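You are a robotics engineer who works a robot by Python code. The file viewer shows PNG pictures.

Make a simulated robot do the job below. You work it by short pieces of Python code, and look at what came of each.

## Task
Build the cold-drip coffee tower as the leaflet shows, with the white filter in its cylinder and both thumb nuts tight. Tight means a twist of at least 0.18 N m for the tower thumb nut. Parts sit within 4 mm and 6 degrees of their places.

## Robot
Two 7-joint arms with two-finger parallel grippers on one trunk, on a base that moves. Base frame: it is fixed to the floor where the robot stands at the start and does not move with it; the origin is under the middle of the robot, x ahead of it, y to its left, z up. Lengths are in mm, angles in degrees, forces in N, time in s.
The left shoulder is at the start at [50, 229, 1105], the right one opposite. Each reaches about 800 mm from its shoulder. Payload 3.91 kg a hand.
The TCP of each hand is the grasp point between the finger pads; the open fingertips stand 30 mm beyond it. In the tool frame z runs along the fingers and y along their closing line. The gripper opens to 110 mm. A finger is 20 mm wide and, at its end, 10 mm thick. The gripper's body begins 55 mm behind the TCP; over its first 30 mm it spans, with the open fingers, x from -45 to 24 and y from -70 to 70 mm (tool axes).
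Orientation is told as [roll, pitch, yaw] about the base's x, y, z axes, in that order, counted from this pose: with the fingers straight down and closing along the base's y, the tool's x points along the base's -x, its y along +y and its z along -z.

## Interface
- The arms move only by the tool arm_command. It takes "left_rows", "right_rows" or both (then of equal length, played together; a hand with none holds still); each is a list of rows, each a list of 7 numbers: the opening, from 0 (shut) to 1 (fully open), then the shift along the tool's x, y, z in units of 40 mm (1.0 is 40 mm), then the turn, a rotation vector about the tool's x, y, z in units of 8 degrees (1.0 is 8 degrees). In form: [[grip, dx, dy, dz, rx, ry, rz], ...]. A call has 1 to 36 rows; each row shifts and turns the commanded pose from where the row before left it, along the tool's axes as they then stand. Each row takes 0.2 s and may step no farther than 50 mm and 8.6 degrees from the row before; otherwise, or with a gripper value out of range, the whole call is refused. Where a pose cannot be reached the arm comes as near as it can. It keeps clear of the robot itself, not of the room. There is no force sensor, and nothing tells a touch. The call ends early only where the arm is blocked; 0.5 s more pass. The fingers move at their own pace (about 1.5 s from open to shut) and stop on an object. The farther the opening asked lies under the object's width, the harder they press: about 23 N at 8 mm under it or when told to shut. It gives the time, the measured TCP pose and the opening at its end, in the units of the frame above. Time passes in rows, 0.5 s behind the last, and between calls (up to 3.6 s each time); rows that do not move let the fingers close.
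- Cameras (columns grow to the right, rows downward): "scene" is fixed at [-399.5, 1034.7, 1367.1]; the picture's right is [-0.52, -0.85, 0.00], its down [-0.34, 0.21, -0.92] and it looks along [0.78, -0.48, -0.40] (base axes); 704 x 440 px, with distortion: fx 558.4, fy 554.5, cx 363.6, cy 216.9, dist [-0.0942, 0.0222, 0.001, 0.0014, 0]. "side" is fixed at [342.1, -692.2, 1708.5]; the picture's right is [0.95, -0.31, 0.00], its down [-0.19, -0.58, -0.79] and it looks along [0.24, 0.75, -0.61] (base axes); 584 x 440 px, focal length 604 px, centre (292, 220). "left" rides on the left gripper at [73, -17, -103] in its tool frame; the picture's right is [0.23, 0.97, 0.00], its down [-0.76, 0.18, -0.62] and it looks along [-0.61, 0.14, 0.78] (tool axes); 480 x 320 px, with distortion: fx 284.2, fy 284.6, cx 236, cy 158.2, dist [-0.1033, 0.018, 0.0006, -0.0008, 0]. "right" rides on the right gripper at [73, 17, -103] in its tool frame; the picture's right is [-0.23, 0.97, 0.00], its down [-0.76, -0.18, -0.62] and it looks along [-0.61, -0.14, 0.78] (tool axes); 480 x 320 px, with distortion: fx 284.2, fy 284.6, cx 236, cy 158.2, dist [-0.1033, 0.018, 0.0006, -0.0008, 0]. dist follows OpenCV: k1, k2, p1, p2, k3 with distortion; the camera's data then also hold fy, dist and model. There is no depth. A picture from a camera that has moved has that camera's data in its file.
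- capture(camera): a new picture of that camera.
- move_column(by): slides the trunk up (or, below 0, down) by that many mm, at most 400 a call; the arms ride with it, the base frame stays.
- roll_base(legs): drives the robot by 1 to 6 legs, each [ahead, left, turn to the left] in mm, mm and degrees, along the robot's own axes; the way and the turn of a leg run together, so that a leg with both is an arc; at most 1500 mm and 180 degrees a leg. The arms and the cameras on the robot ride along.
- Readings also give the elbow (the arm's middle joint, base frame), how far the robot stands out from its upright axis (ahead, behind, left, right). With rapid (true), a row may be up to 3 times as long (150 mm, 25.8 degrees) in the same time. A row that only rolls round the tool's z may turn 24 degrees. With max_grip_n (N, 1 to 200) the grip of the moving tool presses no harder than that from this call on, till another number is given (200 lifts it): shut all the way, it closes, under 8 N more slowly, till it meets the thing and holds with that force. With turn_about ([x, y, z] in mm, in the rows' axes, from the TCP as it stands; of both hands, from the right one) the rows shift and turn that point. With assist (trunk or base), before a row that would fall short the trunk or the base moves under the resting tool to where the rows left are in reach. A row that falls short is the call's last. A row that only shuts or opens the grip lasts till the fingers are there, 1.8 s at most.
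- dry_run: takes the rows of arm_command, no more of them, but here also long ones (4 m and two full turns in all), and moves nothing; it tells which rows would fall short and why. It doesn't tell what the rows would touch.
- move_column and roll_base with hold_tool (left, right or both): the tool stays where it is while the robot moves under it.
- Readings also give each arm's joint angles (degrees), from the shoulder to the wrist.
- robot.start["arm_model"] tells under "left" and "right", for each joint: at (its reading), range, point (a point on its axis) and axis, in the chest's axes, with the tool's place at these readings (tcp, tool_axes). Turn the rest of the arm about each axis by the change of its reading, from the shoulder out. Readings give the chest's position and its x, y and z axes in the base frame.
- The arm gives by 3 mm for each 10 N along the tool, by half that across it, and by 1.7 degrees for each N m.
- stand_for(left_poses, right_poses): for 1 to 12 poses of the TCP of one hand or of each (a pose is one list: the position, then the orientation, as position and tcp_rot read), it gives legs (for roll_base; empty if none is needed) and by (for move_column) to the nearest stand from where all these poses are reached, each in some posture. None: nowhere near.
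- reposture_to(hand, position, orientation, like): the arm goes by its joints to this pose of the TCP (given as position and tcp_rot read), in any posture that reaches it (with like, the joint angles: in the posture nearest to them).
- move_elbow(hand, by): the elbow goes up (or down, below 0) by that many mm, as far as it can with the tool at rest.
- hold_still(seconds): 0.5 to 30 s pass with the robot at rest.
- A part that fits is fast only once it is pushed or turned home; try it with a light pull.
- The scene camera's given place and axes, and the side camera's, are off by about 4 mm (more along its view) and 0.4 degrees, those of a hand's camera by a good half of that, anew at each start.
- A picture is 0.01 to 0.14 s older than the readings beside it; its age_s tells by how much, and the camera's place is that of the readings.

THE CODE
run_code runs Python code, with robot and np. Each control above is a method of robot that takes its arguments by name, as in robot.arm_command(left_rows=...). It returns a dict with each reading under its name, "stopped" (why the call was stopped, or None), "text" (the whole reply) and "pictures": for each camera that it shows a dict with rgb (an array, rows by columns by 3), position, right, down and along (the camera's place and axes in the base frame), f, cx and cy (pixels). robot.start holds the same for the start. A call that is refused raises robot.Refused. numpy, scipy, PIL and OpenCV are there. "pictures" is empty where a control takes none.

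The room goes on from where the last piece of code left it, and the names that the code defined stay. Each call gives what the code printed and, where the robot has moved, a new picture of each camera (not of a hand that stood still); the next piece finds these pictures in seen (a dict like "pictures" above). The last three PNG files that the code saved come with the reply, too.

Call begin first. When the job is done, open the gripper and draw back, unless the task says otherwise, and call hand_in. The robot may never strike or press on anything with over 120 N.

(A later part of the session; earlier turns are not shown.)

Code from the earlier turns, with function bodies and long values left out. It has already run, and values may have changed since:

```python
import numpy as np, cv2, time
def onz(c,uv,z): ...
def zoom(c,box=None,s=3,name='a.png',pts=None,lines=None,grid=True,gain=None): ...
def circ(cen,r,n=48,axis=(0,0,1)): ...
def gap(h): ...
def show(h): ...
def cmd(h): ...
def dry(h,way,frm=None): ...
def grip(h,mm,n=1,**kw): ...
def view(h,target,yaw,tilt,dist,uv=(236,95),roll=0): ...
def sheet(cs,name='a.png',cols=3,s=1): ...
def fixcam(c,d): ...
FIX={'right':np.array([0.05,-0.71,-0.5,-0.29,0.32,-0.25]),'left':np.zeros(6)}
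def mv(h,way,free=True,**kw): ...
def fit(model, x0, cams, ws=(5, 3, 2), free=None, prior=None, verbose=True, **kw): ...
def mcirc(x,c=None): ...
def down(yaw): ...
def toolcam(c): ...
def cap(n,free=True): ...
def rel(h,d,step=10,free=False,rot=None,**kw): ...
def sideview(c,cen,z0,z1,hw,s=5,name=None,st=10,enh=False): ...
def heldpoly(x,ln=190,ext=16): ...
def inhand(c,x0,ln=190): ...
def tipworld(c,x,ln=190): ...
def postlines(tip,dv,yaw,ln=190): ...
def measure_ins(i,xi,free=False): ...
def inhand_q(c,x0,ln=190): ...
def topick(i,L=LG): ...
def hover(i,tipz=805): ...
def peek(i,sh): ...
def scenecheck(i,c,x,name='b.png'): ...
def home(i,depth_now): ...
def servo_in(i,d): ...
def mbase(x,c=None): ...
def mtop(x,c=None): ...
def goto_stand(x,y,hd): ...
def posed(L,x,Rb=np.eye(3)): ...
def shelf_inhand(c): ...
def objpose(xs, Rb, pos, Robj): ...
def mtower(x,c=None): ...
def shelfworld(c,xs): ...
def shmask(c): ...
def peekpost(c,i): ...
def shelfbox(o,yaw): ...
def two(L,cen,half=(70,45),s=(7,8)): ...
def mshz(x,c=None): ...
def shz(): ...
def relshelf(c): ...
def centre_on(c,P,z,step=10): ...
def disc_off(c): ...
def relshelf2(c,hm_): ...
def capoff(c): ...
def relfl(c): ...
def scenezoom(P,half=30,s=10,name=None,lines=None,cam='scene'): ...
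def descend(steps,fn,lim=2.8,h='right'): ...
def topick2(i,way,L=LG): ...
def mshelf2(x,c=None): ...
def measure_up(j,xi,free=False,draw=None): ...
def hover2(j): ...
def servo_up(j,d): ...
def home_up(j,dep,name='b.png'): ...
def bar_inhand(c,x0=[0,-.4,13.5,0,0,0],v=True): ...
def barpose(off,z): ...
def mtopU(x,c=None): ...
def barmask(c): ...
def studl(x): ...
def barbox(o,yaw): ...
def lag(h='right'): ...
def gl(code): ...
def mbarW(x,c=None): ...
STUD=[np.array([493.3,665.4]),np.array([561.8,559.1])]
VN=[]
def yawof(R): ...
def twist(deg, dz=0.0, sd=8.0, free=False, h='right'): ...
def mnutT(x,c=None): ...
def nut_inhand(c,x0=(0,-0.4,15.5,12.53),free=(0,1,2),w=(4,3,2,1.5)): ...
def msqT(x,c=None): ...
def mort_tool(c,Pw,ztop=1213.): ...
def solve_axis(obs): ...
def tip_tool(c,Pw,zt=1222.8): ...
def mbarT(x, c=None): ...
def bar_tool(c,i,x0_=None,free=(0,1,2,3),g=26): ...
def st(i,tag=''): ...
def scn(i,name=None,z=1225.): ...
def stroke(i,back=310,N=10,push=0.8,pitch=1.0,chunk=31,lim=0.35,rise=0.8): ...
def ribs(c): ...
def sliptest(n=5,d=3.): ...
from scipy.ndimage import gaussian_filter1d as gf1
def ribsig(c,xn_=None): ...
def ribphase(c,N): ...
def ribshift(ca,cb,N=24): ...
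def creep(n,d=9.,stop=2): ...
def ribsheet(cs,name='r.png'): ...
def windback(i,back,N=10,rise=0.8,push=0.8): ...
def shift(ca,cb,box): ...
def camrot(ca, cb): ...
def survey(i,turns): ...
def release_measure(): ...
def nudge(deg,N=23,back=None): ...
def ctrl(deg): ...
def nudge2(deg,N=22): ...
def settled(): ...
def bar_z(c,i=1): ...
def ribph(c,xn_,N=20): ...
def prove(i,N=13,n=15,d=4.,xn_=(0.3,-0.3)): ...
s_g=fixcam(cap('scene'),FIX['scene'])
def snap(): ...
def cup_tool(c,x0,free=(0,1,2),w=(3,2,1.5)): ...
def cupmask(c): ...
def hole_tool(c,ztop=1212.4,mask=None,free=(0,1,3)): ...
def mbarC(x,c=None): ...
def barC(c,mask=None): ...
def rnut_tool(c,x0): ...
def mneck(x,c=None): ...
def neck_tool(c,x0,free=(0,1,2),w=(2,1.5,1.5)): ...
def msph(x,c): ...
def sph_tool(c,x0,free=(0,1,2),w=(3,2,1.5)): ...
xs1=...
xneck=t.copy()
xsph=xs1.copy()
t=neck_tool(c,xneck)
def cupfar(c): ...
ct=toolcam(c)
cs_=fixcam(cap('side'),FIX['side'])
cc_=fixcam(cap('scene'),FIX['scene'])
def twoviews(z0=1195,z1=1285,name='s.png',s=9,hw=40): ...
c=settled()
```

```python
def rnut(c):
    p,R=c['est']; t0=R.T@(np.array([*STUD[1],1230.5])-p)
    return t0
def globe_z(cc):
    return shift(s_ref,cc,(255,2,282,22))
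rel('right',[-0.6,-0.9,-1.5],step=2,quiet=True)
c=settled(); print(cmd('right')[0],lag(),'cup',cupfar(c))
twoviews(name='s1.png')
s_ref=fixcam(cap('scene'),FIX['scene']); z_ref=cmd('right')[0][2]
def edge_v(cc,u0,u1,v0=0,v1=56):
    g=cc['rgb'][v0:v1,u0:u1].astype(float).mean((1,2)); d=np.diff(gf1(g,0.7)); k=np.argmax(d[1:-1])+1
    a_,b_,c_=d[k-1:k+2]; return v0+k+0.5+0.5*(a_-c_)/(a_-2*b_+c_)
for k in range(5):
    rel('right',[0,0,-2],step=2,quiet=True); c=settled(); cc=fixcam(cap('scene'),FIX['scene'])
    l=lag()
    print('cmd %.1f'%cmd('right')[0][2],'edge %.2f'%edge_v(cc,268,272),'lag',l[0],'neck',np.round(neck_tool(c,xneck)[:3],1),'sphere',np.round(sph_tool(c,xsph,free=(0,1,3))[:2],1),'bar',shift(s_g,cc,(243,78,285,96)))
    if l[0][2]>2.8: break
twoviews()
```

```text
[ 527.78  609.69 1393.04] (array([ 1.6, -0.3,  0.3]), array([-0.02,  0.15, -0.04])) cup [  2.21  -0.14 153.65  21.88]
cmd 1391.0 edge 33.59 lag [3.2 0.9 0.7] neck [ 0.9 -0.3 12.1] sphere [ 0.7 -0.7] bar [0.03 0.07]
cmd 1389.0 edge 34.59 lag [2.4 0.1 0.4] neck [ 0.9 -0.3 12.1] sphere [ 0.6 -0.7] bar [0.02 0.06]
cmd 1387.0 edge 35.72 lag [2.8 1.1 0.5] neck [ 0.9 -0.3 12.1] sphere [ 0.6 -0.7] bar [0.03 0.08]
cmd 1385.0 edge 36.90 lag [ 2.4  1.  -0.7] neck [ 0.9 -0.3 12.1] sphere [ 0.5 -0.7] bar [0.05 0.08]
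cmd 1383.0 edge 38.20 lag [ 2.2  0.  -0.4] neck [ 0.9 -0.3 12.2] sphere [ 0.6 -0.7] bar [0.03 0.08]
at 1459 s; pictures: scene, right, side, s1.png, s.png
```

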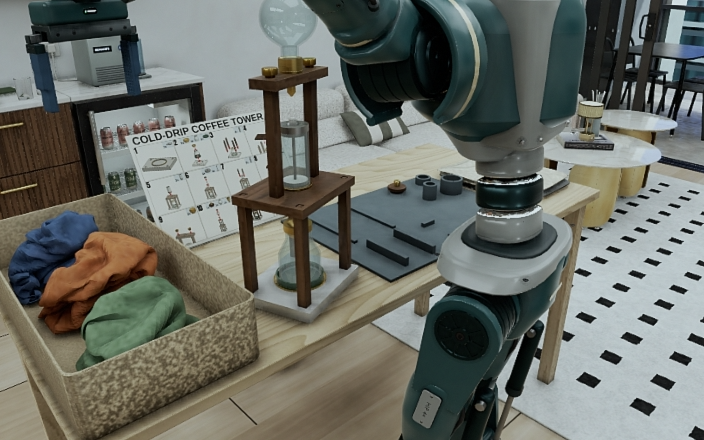

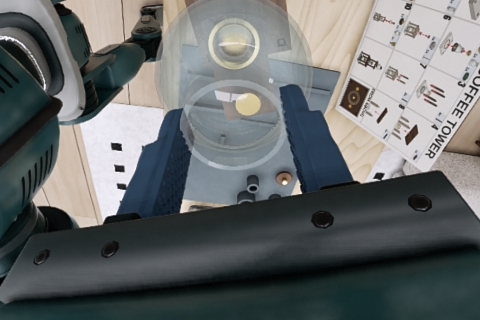

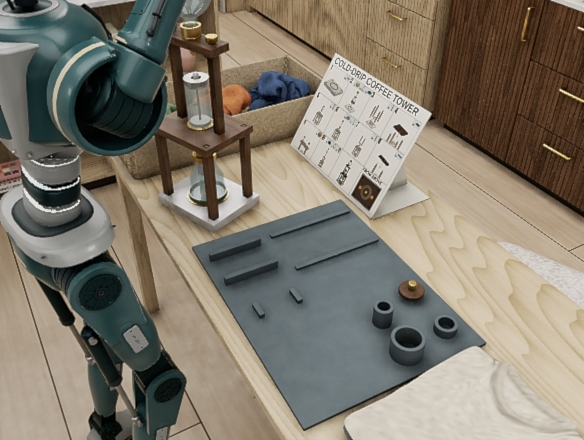

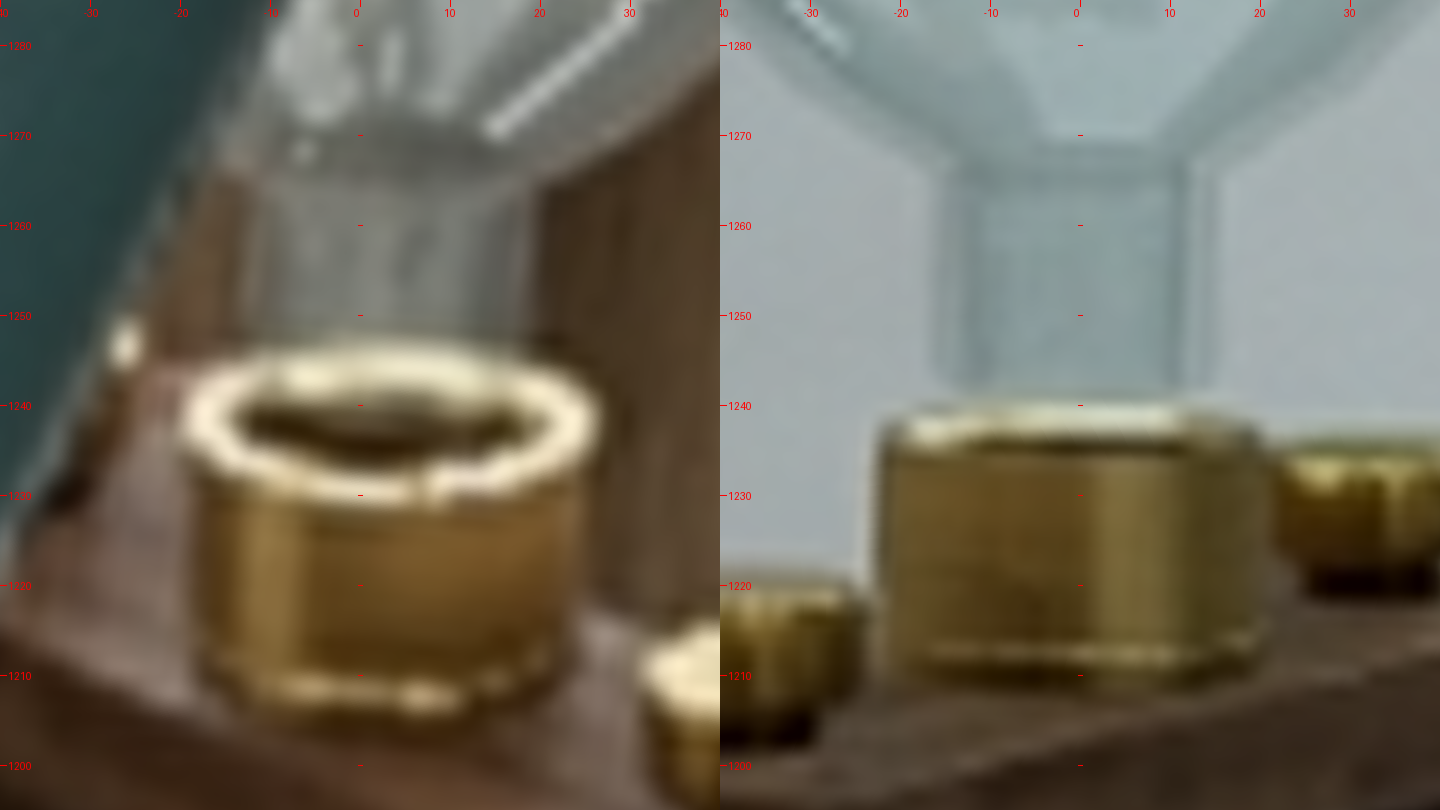

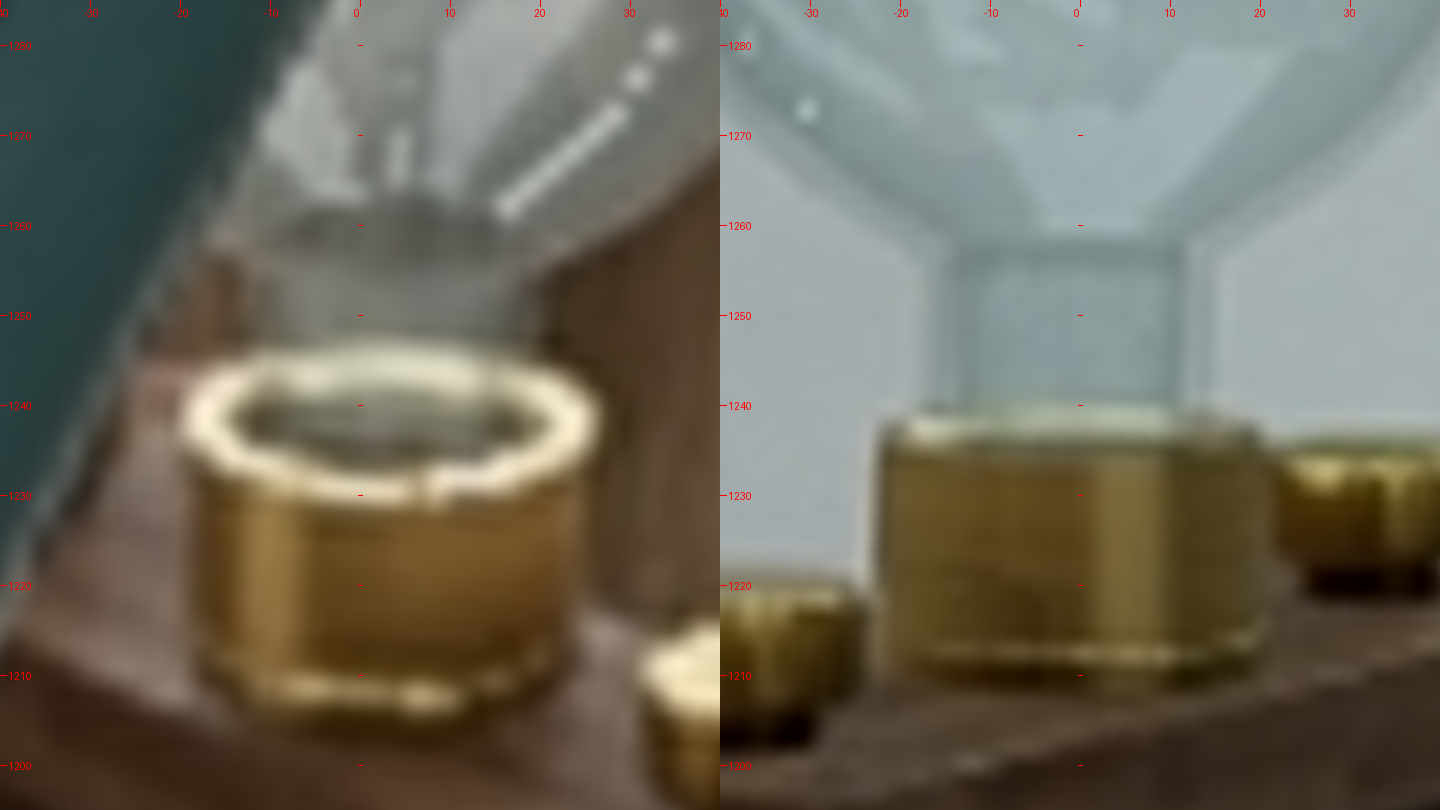

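```python
e0=38.2; z0_=1383.04
for k,dz in enumerate((3,3,3,2,2,1.5,1.5,1.5,1.5,1.5)):
    rel('right',[0,0,-dz],step=2,quiet=True); c=settled(); cc=fixcam(cap('scene'),FIX['scene'])
    l=lag(); e=edge_v(cc,268,272); zc=cmd('right')[0][2]; give=(z0_-zc)-(e-e0)/0.578
    print('cmd %.1f'%zc,'edge %.2f give %.1f'%(e,give),'lag',l[0],'neck',np.round(neck_tool(c,xneck)[:3],1),'sphere',np.round(sph_tool(c,xsph,free=(0,1,3))[:2],1),'bar',shift(s_g,cc,(243,78,285,96)))
    if give>1.9: break
twoviews()
```

```text
cmd 1380.0 edge 8.49 give 54.4 lag [ 1.4  1.1 -0.7] neck [ 0.9 -0.3 12.1] sphere [ 0.5 -0.7] bar [0.19 0.09]
at 1460 s; pictures: scene, side, s.png
```

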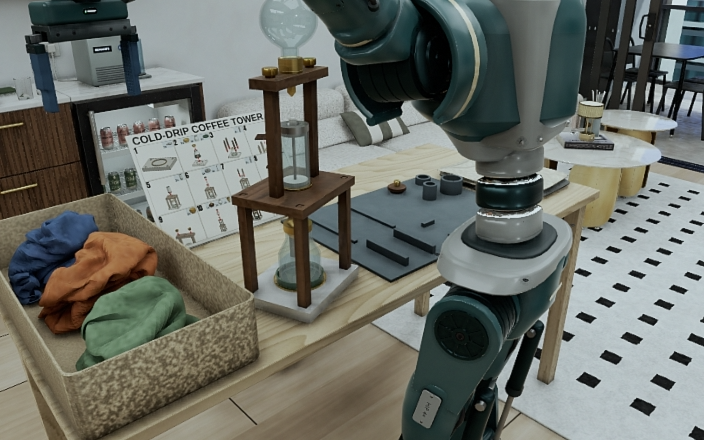

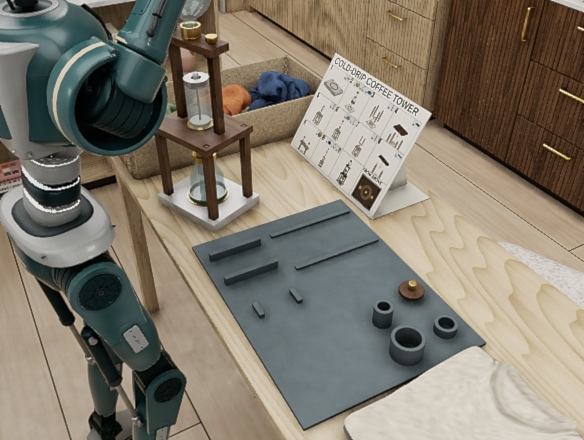

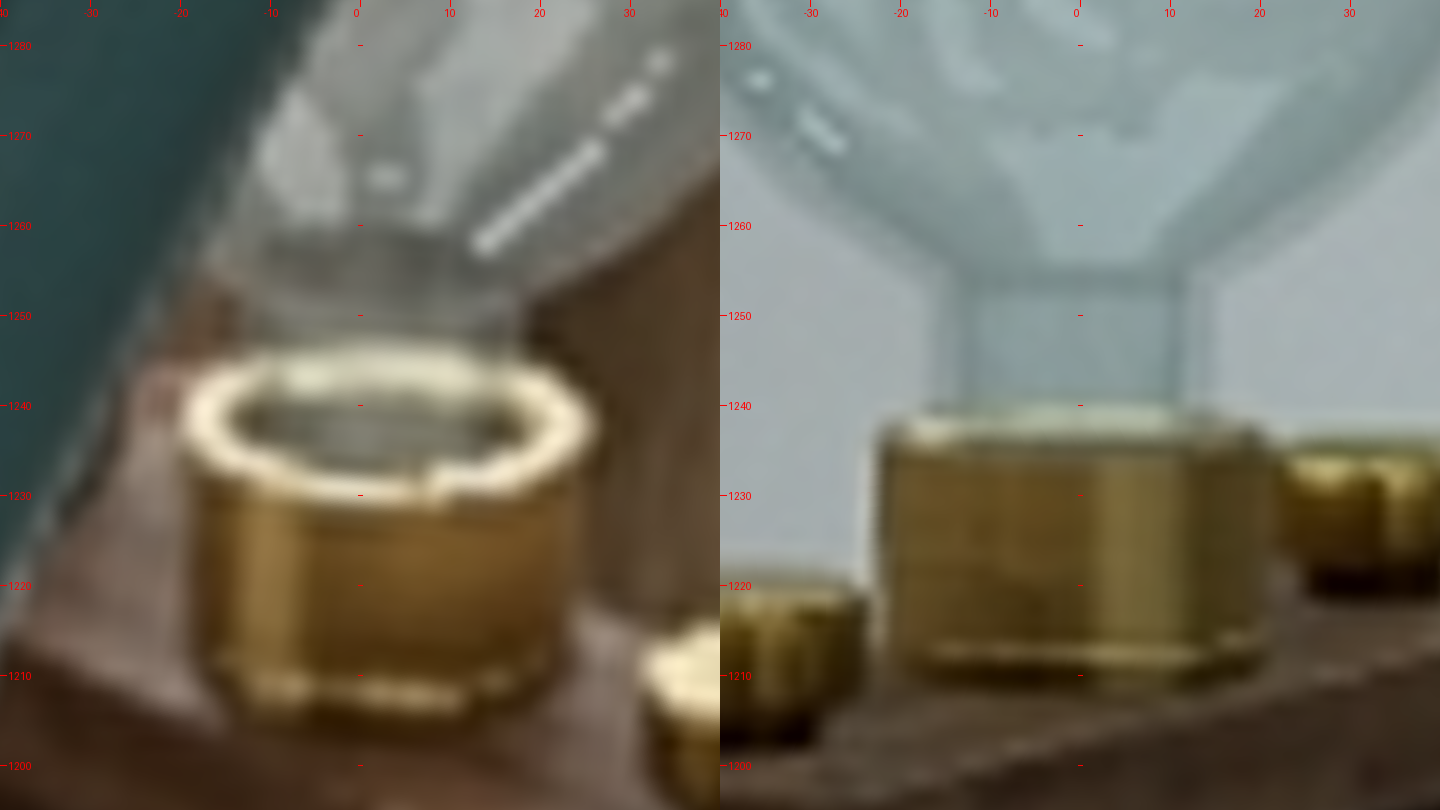

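```python
for k,dz in enumerate((3,3,2,2,1.5,1.5,1.5,1.5,1.5)):
    rel('right',[0,0,-dz],step=2,quiet=True); c=settled(); cc=fixcam(cap('scene'),FIX['scene'])
    l=lag(); zc=cmd('right')[0][2]; ep=e0+(z0_-zc)*0.578
    e=edge_v(cc,268,272,int(ep)-4,int(ep)+5); give=(z0_-zc)-(e-e0)/0.578
    print('cmd %.1f'%zc,'edge %.2f give %.1f'%(e,give),'lag',l[0],'neck',np.round(neck_tool(c,xneck)[:3],1),'sphere',np.round(sph_tool(c,xsph,free=(0,1,3))[:2],1),'bar',shift(s_g,cc,(243,78,285,96)))
    if give>1.9 or l[0][2]>2.8: break
twoviews()
```

```text
cmd 1377.0 edge 41.27 give 0.7 lag [ 2.2  0.1 -0.1] neck [ 0.9 -0.3 12.2] sphere [ 0.5 -0.7] bar [0.17 0.08]
cmd 1374.0 edge 42.67 give 1.3 lag [ 2.4  0.  -0.3] neck [ 0.9 -0.3 12.2] sphere [ 0.5 -0.7] bar [0.07 0.08]
cmd 1372.0 edge 44.19 give 0.6 lag [ 1.6  0.5 -0.6] neck [ 0.9 -0.3 12.2] sphere [ 0.5 -0.7] bar [0.07 0.08]
cmd 1370.0 edge 44.88 give 1.4 lag [ 2.8  2.5 -0.8] neck [ 0.9 -0.3 12.2] sphere [ 0.5 -0.7] bar [0.08 0.04]
cmd 1368.5 edge 46.26 give 0.5 lag [3.  0.9 1. ] neck [ 0.9 -0.3 12.2] sphere [ 0.6 -0.7] bar [0.07 0.07]
cmd 1367.0 edge 47.17 give 0.5 lag [ 2.6  1.  -1.4] neck [ 0.9 -0.3 12.2] sphere [ 0.5 -0.7] bar [0.05 0.09]
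cmd 1365.5 edge 46.94 give 2.4 lag [ 1.4 -0.4  0.9] neck [ 0.9 -0.3 12.2] sphere [ 0.5 -0.7] bar [0.3  0.08]
at 1470 s; pictures: scene, right, side, s.png
```

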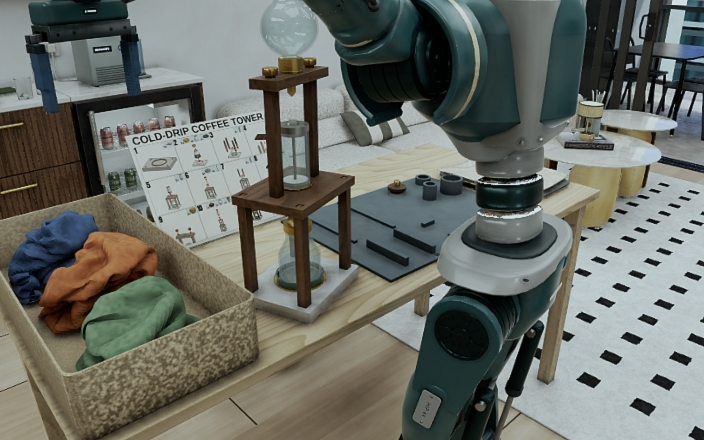

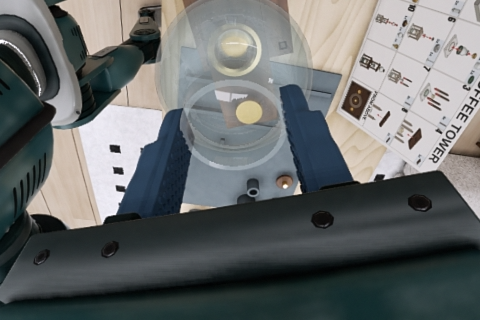

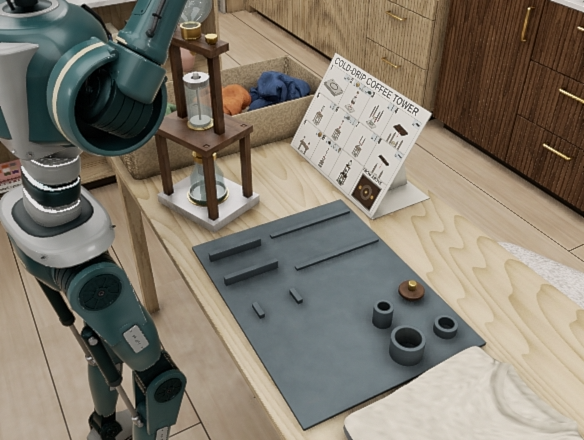

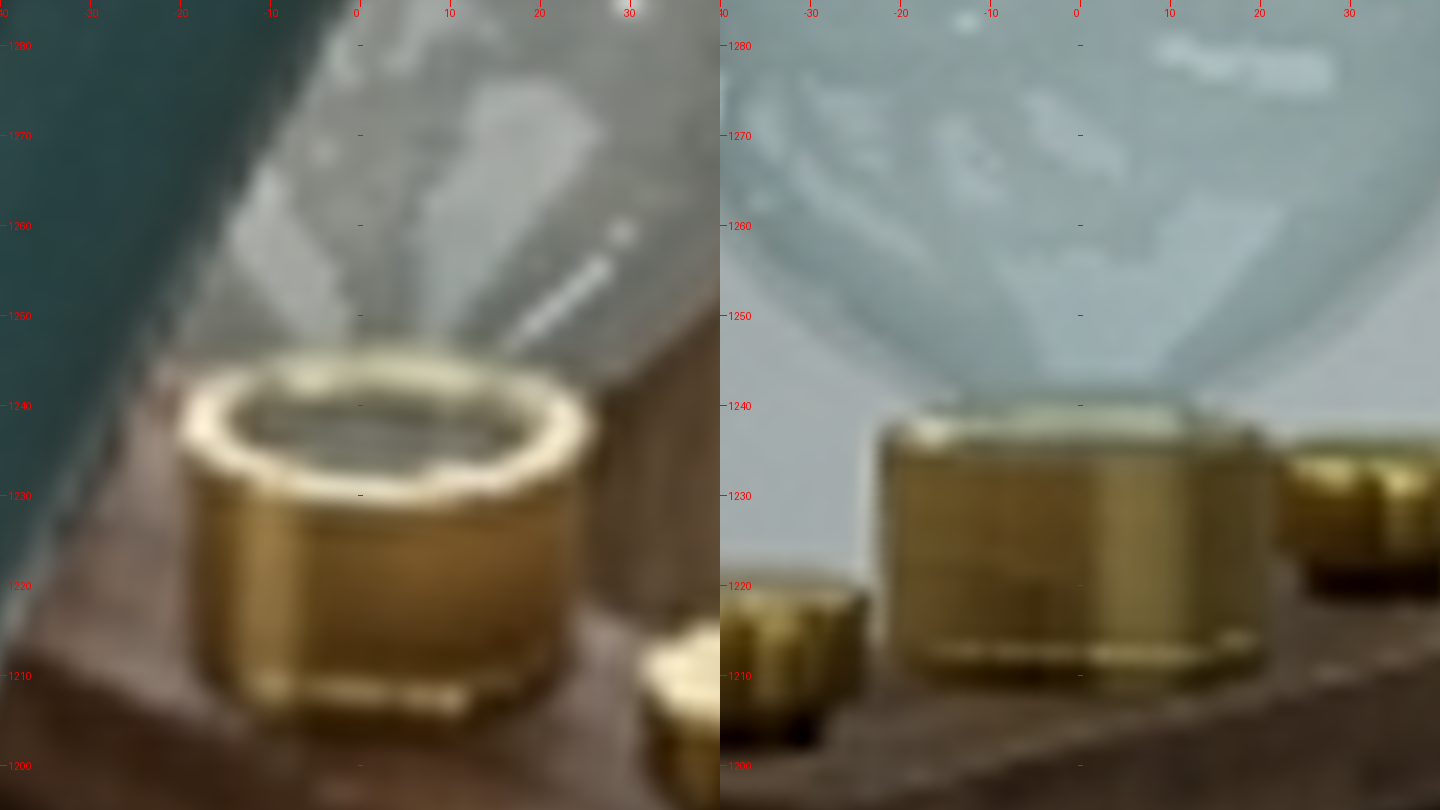

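```python
rel('right',[0,0,-1.5],step=1,quiet=True); c=settled(); cc=fixcam(cap('scene'),FIX['scene']); print(edge_v(cc,268,272,43,52),lag()[0],neck_tool(c,xneck))
rel('right',[0.3,0.4,2.4],step=1,quiet=True); c=settled(); cc=fixcam(cap('scene'),FIX['scene']); print(edge_v(cc,268,272,43,52),lag()[0],shift(s_g,cc,(243,78,285,96)))
grip('right',54); grip('right',72)
c=settled(); t=neck_tool(c,xneck,w=(2.5,2,1.5)); print('free neck',t,sph_tool(c,xsph,free=(0,1,3)))
rel('right',[0,0,32],step=5,free=True,quiet=True)
VK=[snap()]
p,R=VK[0]['est']; t=neck_tool(VK[0],[t[0],t[1],t[2]+32],w=(2.5,2,1.5)); Pn=p+R@t[:3]; print(t,Pn)
twist(85,free=True); VK.append(snap())
xk=fit(mneck,np.array([*Pn,25.8,22.8]),VK,ws=(2.5,2,1.5),free=[0,1,2],minq=2)
for c in VK: print(fit(mneck,xk,[c],ws=(2,1.5),free=[0,1],minq=2,verbose=False))
show('right')
twoviews(z0=1150,z1=1345,s=5,hw=70)
sheet([zoom(c,(150,0,330,160),4,None,lines=[l_[k:k+5] for l_ in mneck(xk) for k in (0,12,24,36)]) for c in VK],'r.png',2)
```

```text
47.279036624447876 [ 1.4 -0.2  2.4] [ 0.94 -0.32 12.14 25.8  22.8 ]
47.34437116706262 [ 1.4 -0.3  0.4] [0.12 0.07]
right gap 54.6 pos [530.4, 609.9, 1366.7] 
right gap 72.3 pos [530.4, 610.0, 1366.6] 
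free neck [ 2.2  -0.75 12.44 25.8  22.8 ] [ 1.65 -0.88 77.59 51.14]
[ 1.48 -0.41 43.68 25.8  22.8 ] [ 527.51  611.03 1354.41]
fit [ 527.49  610.92 1354.14   25.8    22.8 ] n 174 med 0.15
[ 527.5   610.9  1354.14   25.8    22.8 ]
[ 527.48  610.95 1354.14   25.8    22.8 ]
right pos [530.5, 611.3, 1398.5] rot [0.0, 0.4, 27.6] gap 72.3 q [131.8, -2.9, -87.3, 60.8, -51.7, 109.2, -112.9] elb [535.5, 331.6, 1483.4] t 1482.5
at 1483 s; pictures: scene, right, side, s.png, r.png
```

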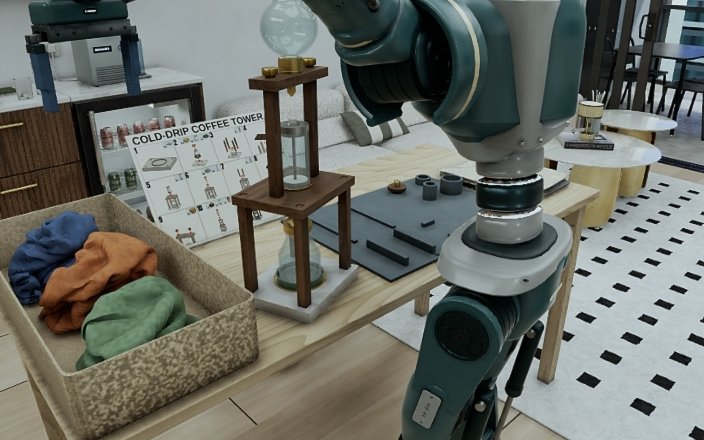

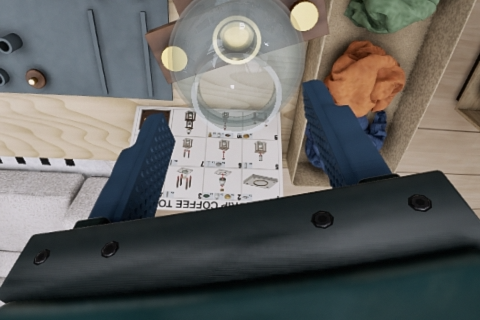

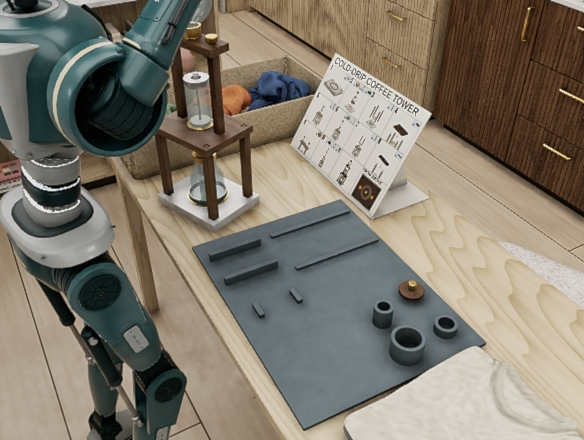

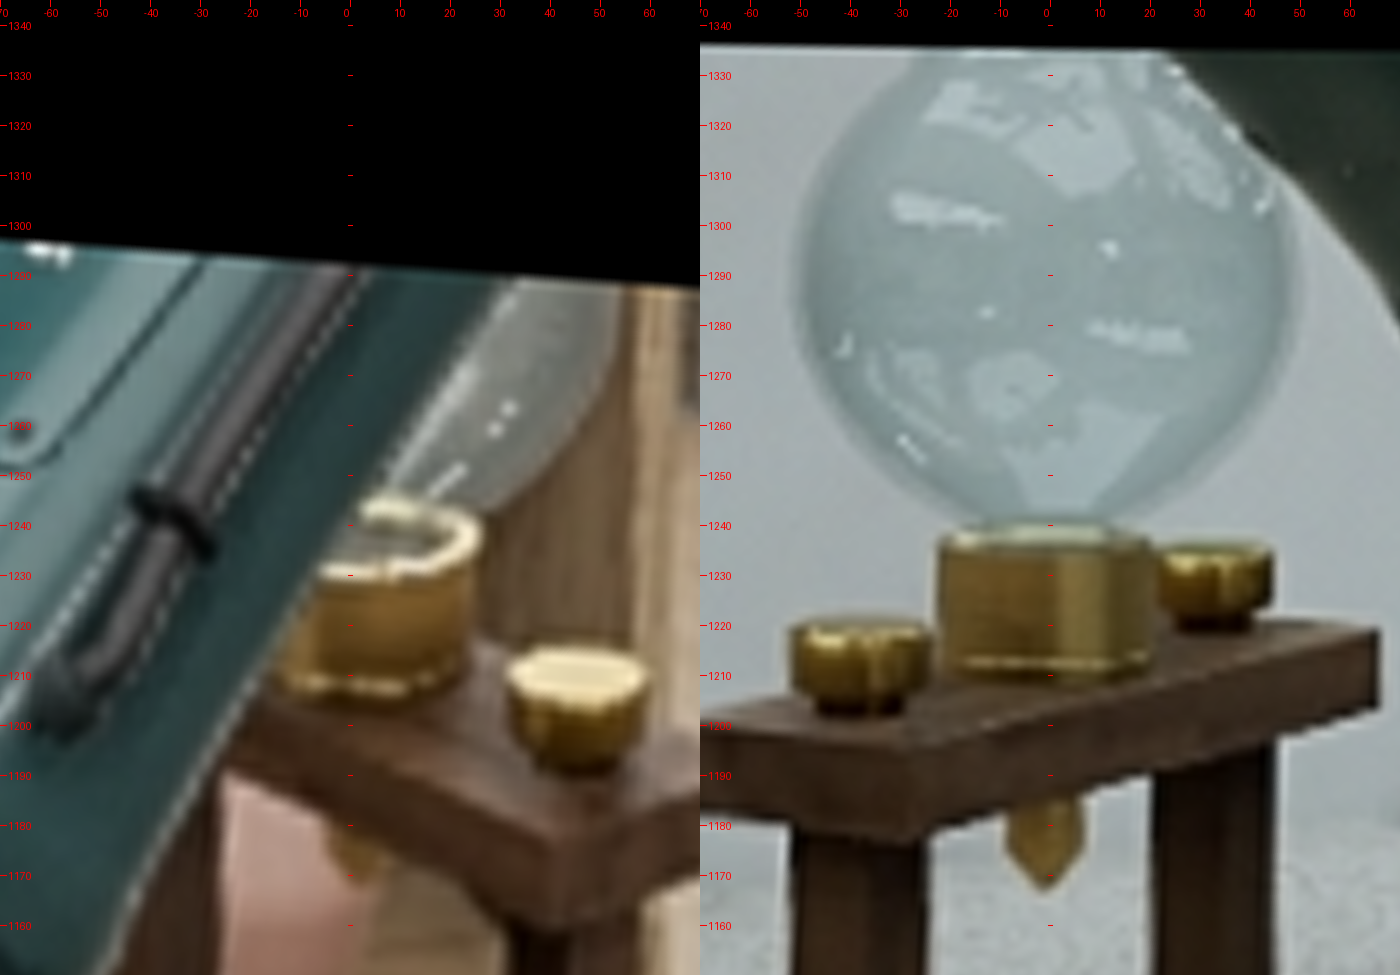

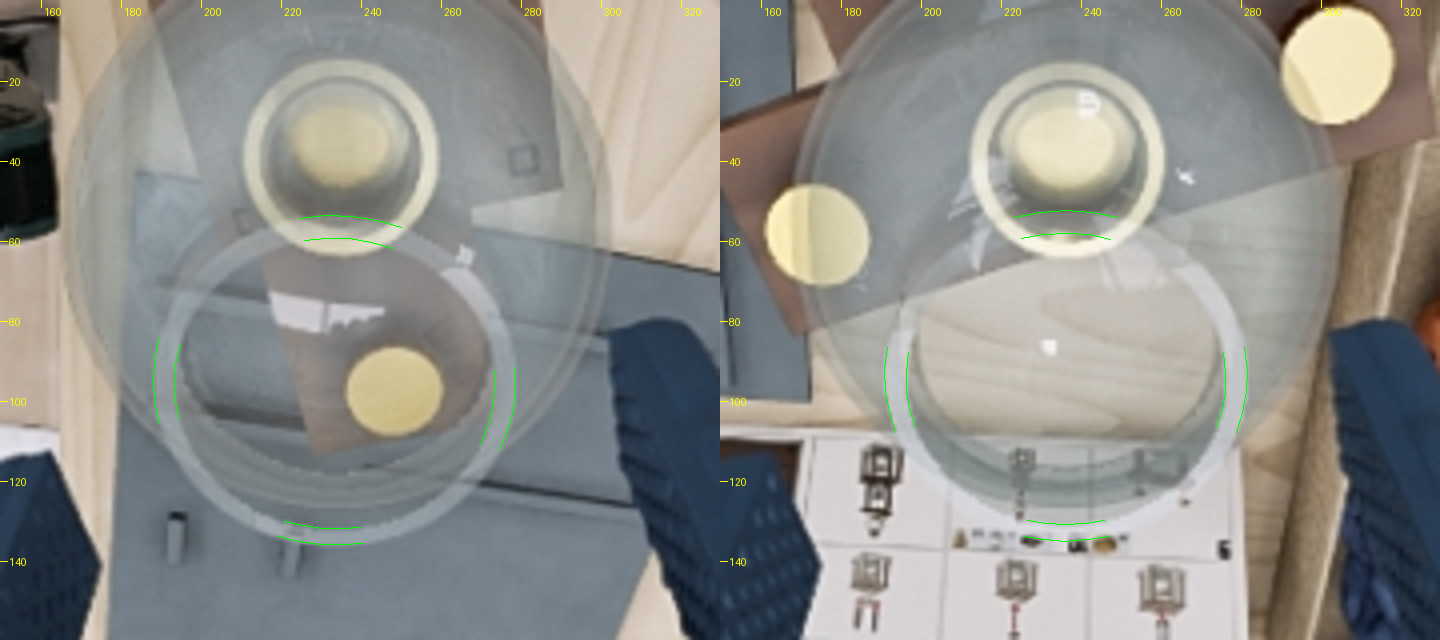

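```python
twist(-60,free=True)
mv('right',[(np.array([530,610,1415.]),down(-32),10),(np.array([660,400,1415.]),down(-35),25),(np.array([720,230,1220.]),down(-40),30),(np.array([850,140,960.]),down(-45),30),(np.array([877,127,880.]),down(-45),15)],quiet=True)
VL=[snap()]
mv('right',[(np.array([877,127,870.]),down(-130),15)],quiet=True); VL.append(snap())
p,R=view('right',np.array([877,127,785.]),-10,72,200,uv=(236,75))
print(p.round(), (p+R@[73,17,-103]).round(), (p+R@[0,0,30]).round())
way=[(np.array([840,135,900.]),down(-40),20),(p+[0,0,50],R,20),(p,R,12)]
print(dry('right',way))
sheet([zoom(c,(150,0,330,150),4,None) for c in VL],'r.png',2)
sideview(VN[1],np.array([877,127]),760,815,40,s=12,name='n.png',st=5)
```

```text
[813. 131. 836.] [690. 160. 847.] [836. 129. 817.]
right hand would fall short: row 21, 22, 25, 26, 27 (row 21: joint 5 at its end (1 is at the shoulder); short by 2.0 mm and 3.0 degrees; another posture of the arm reaches the last pose; with assist the robot looks for a place from which the rows are in reach)
at 1498 s; pictures: scene, right, side, r.png, n.png
```

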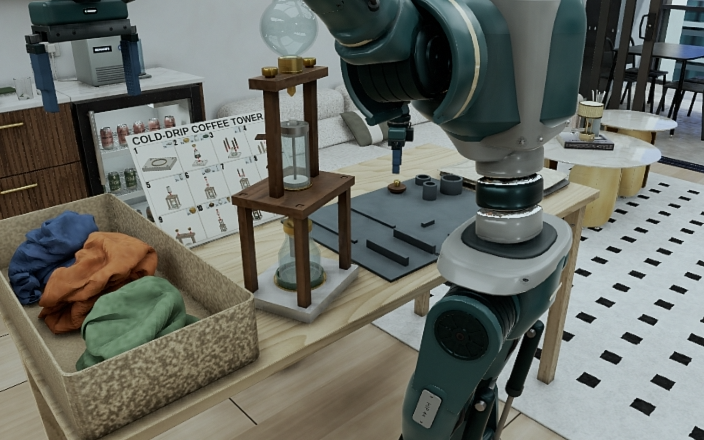

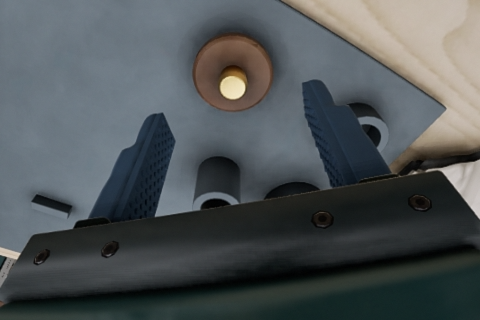

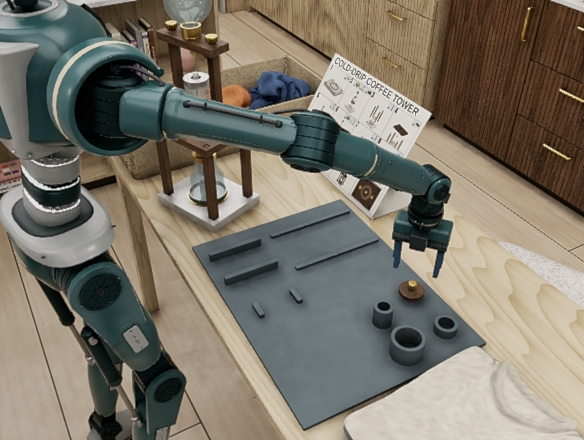

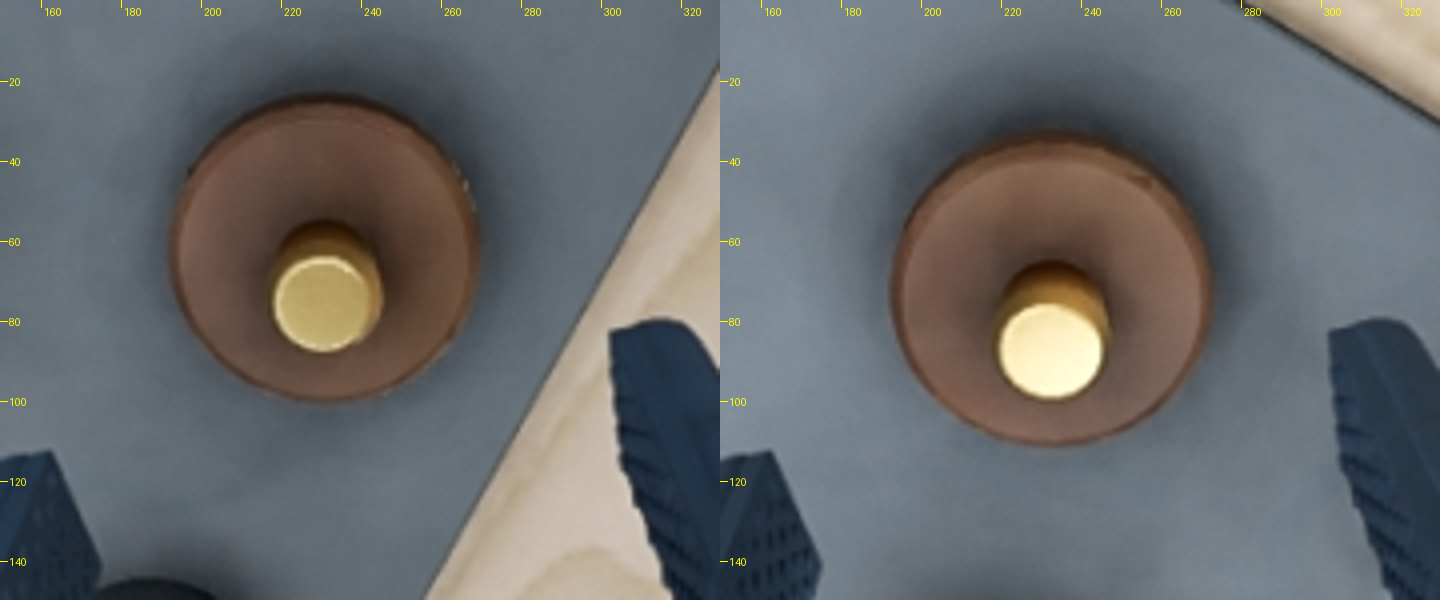

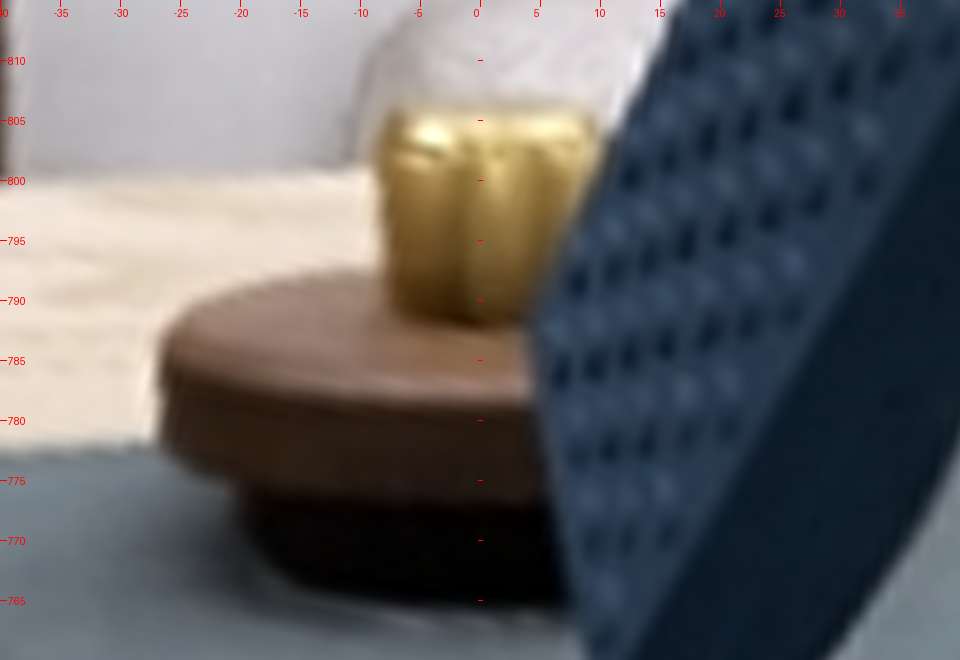

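```python
xs_=[]
for c,uv in zip(VL,[(230.5,75.5),(232.5,87.3)]):
    t=onz(c,uv,805); x_=fit(mcirc,np.array([*t,8.2]),[c],ws=(2,1.5),free=[0,1,3],verbose=False); print(x_); xs_.append(x_)
xl=fit(mcirc,np.mean(xs_,0),VL,ws=(2,1.5,1.5))
grip('right',36)
mv('right',[(np.array([xl[0],xl[1],845.]),down(-57),10)],quiet=True)
c=snap(); p,R=c['est']; t0=R.T@(np.array([xl[0],xl[1],805])-p); t=cup_tool(c,[*t0,xl[3]],free=(0,1,3),w=(2,1.5)); print(t0,t)
p,R=cmd('right'); d=R@np.array([t[0]-0.15,t[1]+0.4,0])
rel('right',[d[0],d[1],822-p[2]],step=5,quiet=True)
c=settled(); t=cup_tool(c,[0.1,-0.3,17,xl[3]],free=(0,1,3),w=(2.5,2,1.5)); td=cup_tool(c,[t[0],t[1],17+20,28],free=(0,1,3),w=(2.5,2,1.5)); print(t,td,lag())
zoom(toolcam(c),(160,40,310,170),6,'r.png',lines=[l_[k:k+5] for l_ in mnutT(t)+mnutT(td) for k in (0,12,24,36)])
```

```text
[874.61 125.82 805.     8.25]
[874.34 126.39 805.     8.06]
fit [874.5  126.36 805.61   8.11] n 116 med 0.31
right gap 36.8 pos [877.7, 126.7, 871.0] 
[ 1.16 -0.7  40.96] [-0.17 -0.63 40.96  8.08]
[ 0.56 -0.56 17.    8.04] [-0.41 -0.73 37.   27.93] (array([0.6, 0.4, 1.3]), array([-0.14,  0.04, -0.05]))
at 1505 s; pictures: scene, right, side, r.png
```

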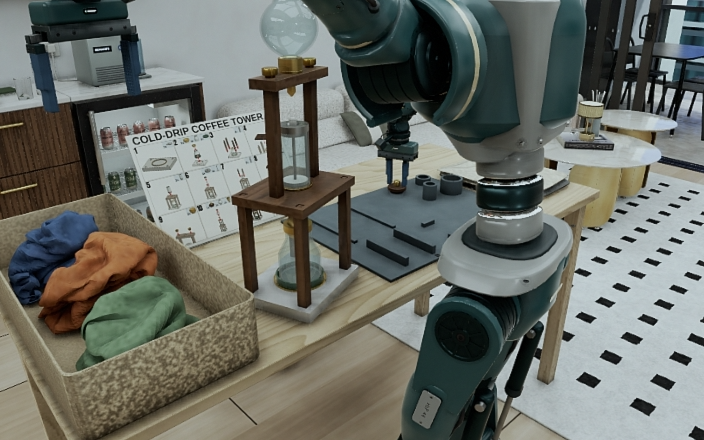

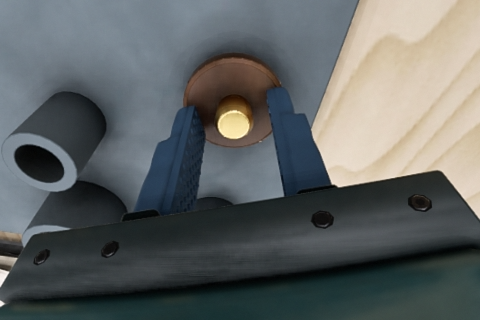

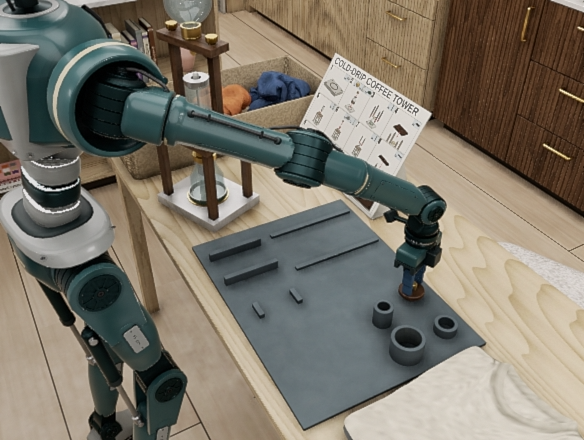

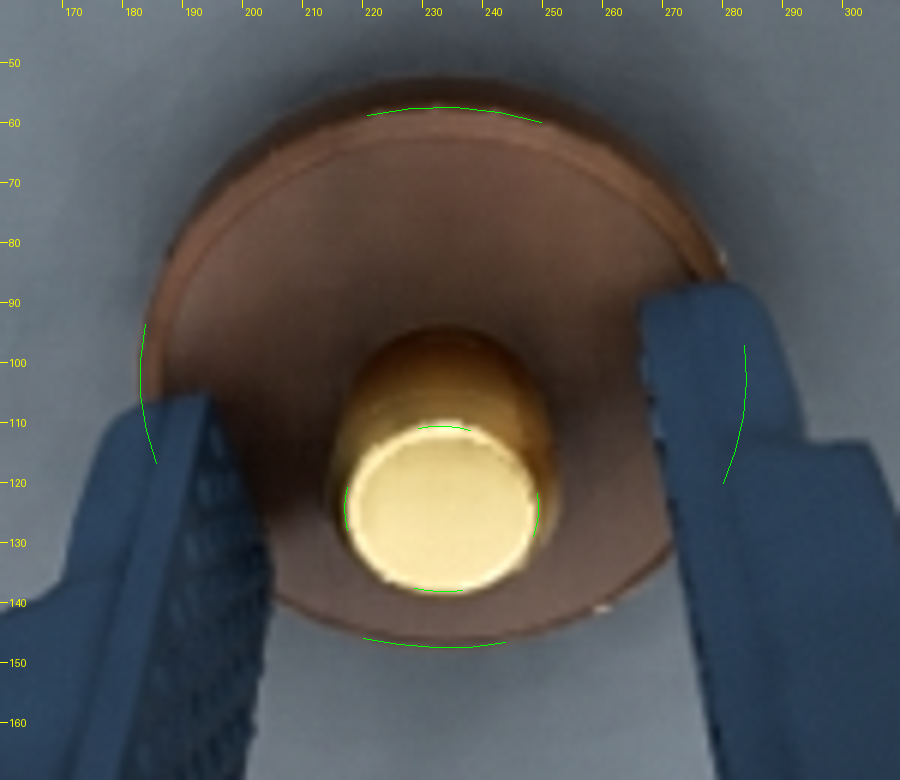

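```python
rel('right',[0,0,-0.8],step=2,quiet=True)
c=settled(); tk0=cup_tool(c,[0.4,-0.4,16.3,8.1],free=(0,1,3),w=(2,1.5)); td0=cup_tool(c,[-0.2,-0.6,36.3,28],free=(0,1,3),w=(2,1.5)); print(tk0,td0)
grip('right',8,max_grip_n=14)
c=settled(); print(cup_tool(c,tk0,free=(0,1,3),w=(2,1.5)),cup_tool(c,td0,free=(0,1,3),w=(2,1.5)))
rel('right',[0,0,35],step=6,free=True,quiet=True)
c=settled(); tk=cup_tool(c,tk0,free=(0,1,3),w=(2,1.5)); td=cup_tool(c,td0,free=(0,1,3),w=(2,1.5)); print(tk,td,gap('right'))
assert 15<gap('right')<21
cs_=fixcam(cap('side'),FIX['side']); cc_=fixcam(cap('scene'),FIX['scene']); P=cmd('right')[0]
sheet([sideview(cs_,P[:2],780,870,45,s=7,name=None),sideview(cc_,P[:2],780,870,45,s=7,name=None)],'s.png',2)
mv('right',[(np.array([850,140,960.]),down(-57),20),(np.array([720,230,1220.]),down(-57),28),(np.array([660,400,1445.]),down(-57),28),(np.array([560,560,1448.]),down(-57),20),(np.array([527.5,610.9,1448.]),down(-57),12),(np.array([527.5,610.9,1440.]),down(-57),6)])
c=snap(); print(cup_tool(c,tk,free=(0,1,3),w=(2,1.5)),cup_tool(c,td,free=(0,1,3),w=(2,1.5))); show('right')
zoom(toolcam(c),(150,0,330,170),5,'r.png')
```

```text
[ 0.36 -0.62 16.3   8.02] [-0.5  -0.78 36.3  27.91]
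right gap 18.5 pos [875.5, 124.6, 821.2] 
[ 0.34 -0.24 16.3   8.22] [-0.69 -0.46 36.3  28.07]
[ 0.33 -0.21 16.3   8.23] [-0.72 -0.61 36.3  28.06] 18.5
right at [ 526.2  609.7 1441.2] err [-1.3 -1.2  1.2] roterr [-0.05  0.08 -0.1 ] gap 18.5
[ 0.41 -0.19 16.3   8.32] [-0.58 -0.33 36.3  27.92]
right pos [526.1, 609.8, 1441.3] rot [-0.1, 0.0, -57.1] gap 18.5 q [144.1, -7.2, -103.8, 50.9, -35.1, 108.8, -38.8] elb [486.5, 334.8, 1518.5] t 1521.1
at 1521 s; pictures: scene, right, side, s.png, r.png
```

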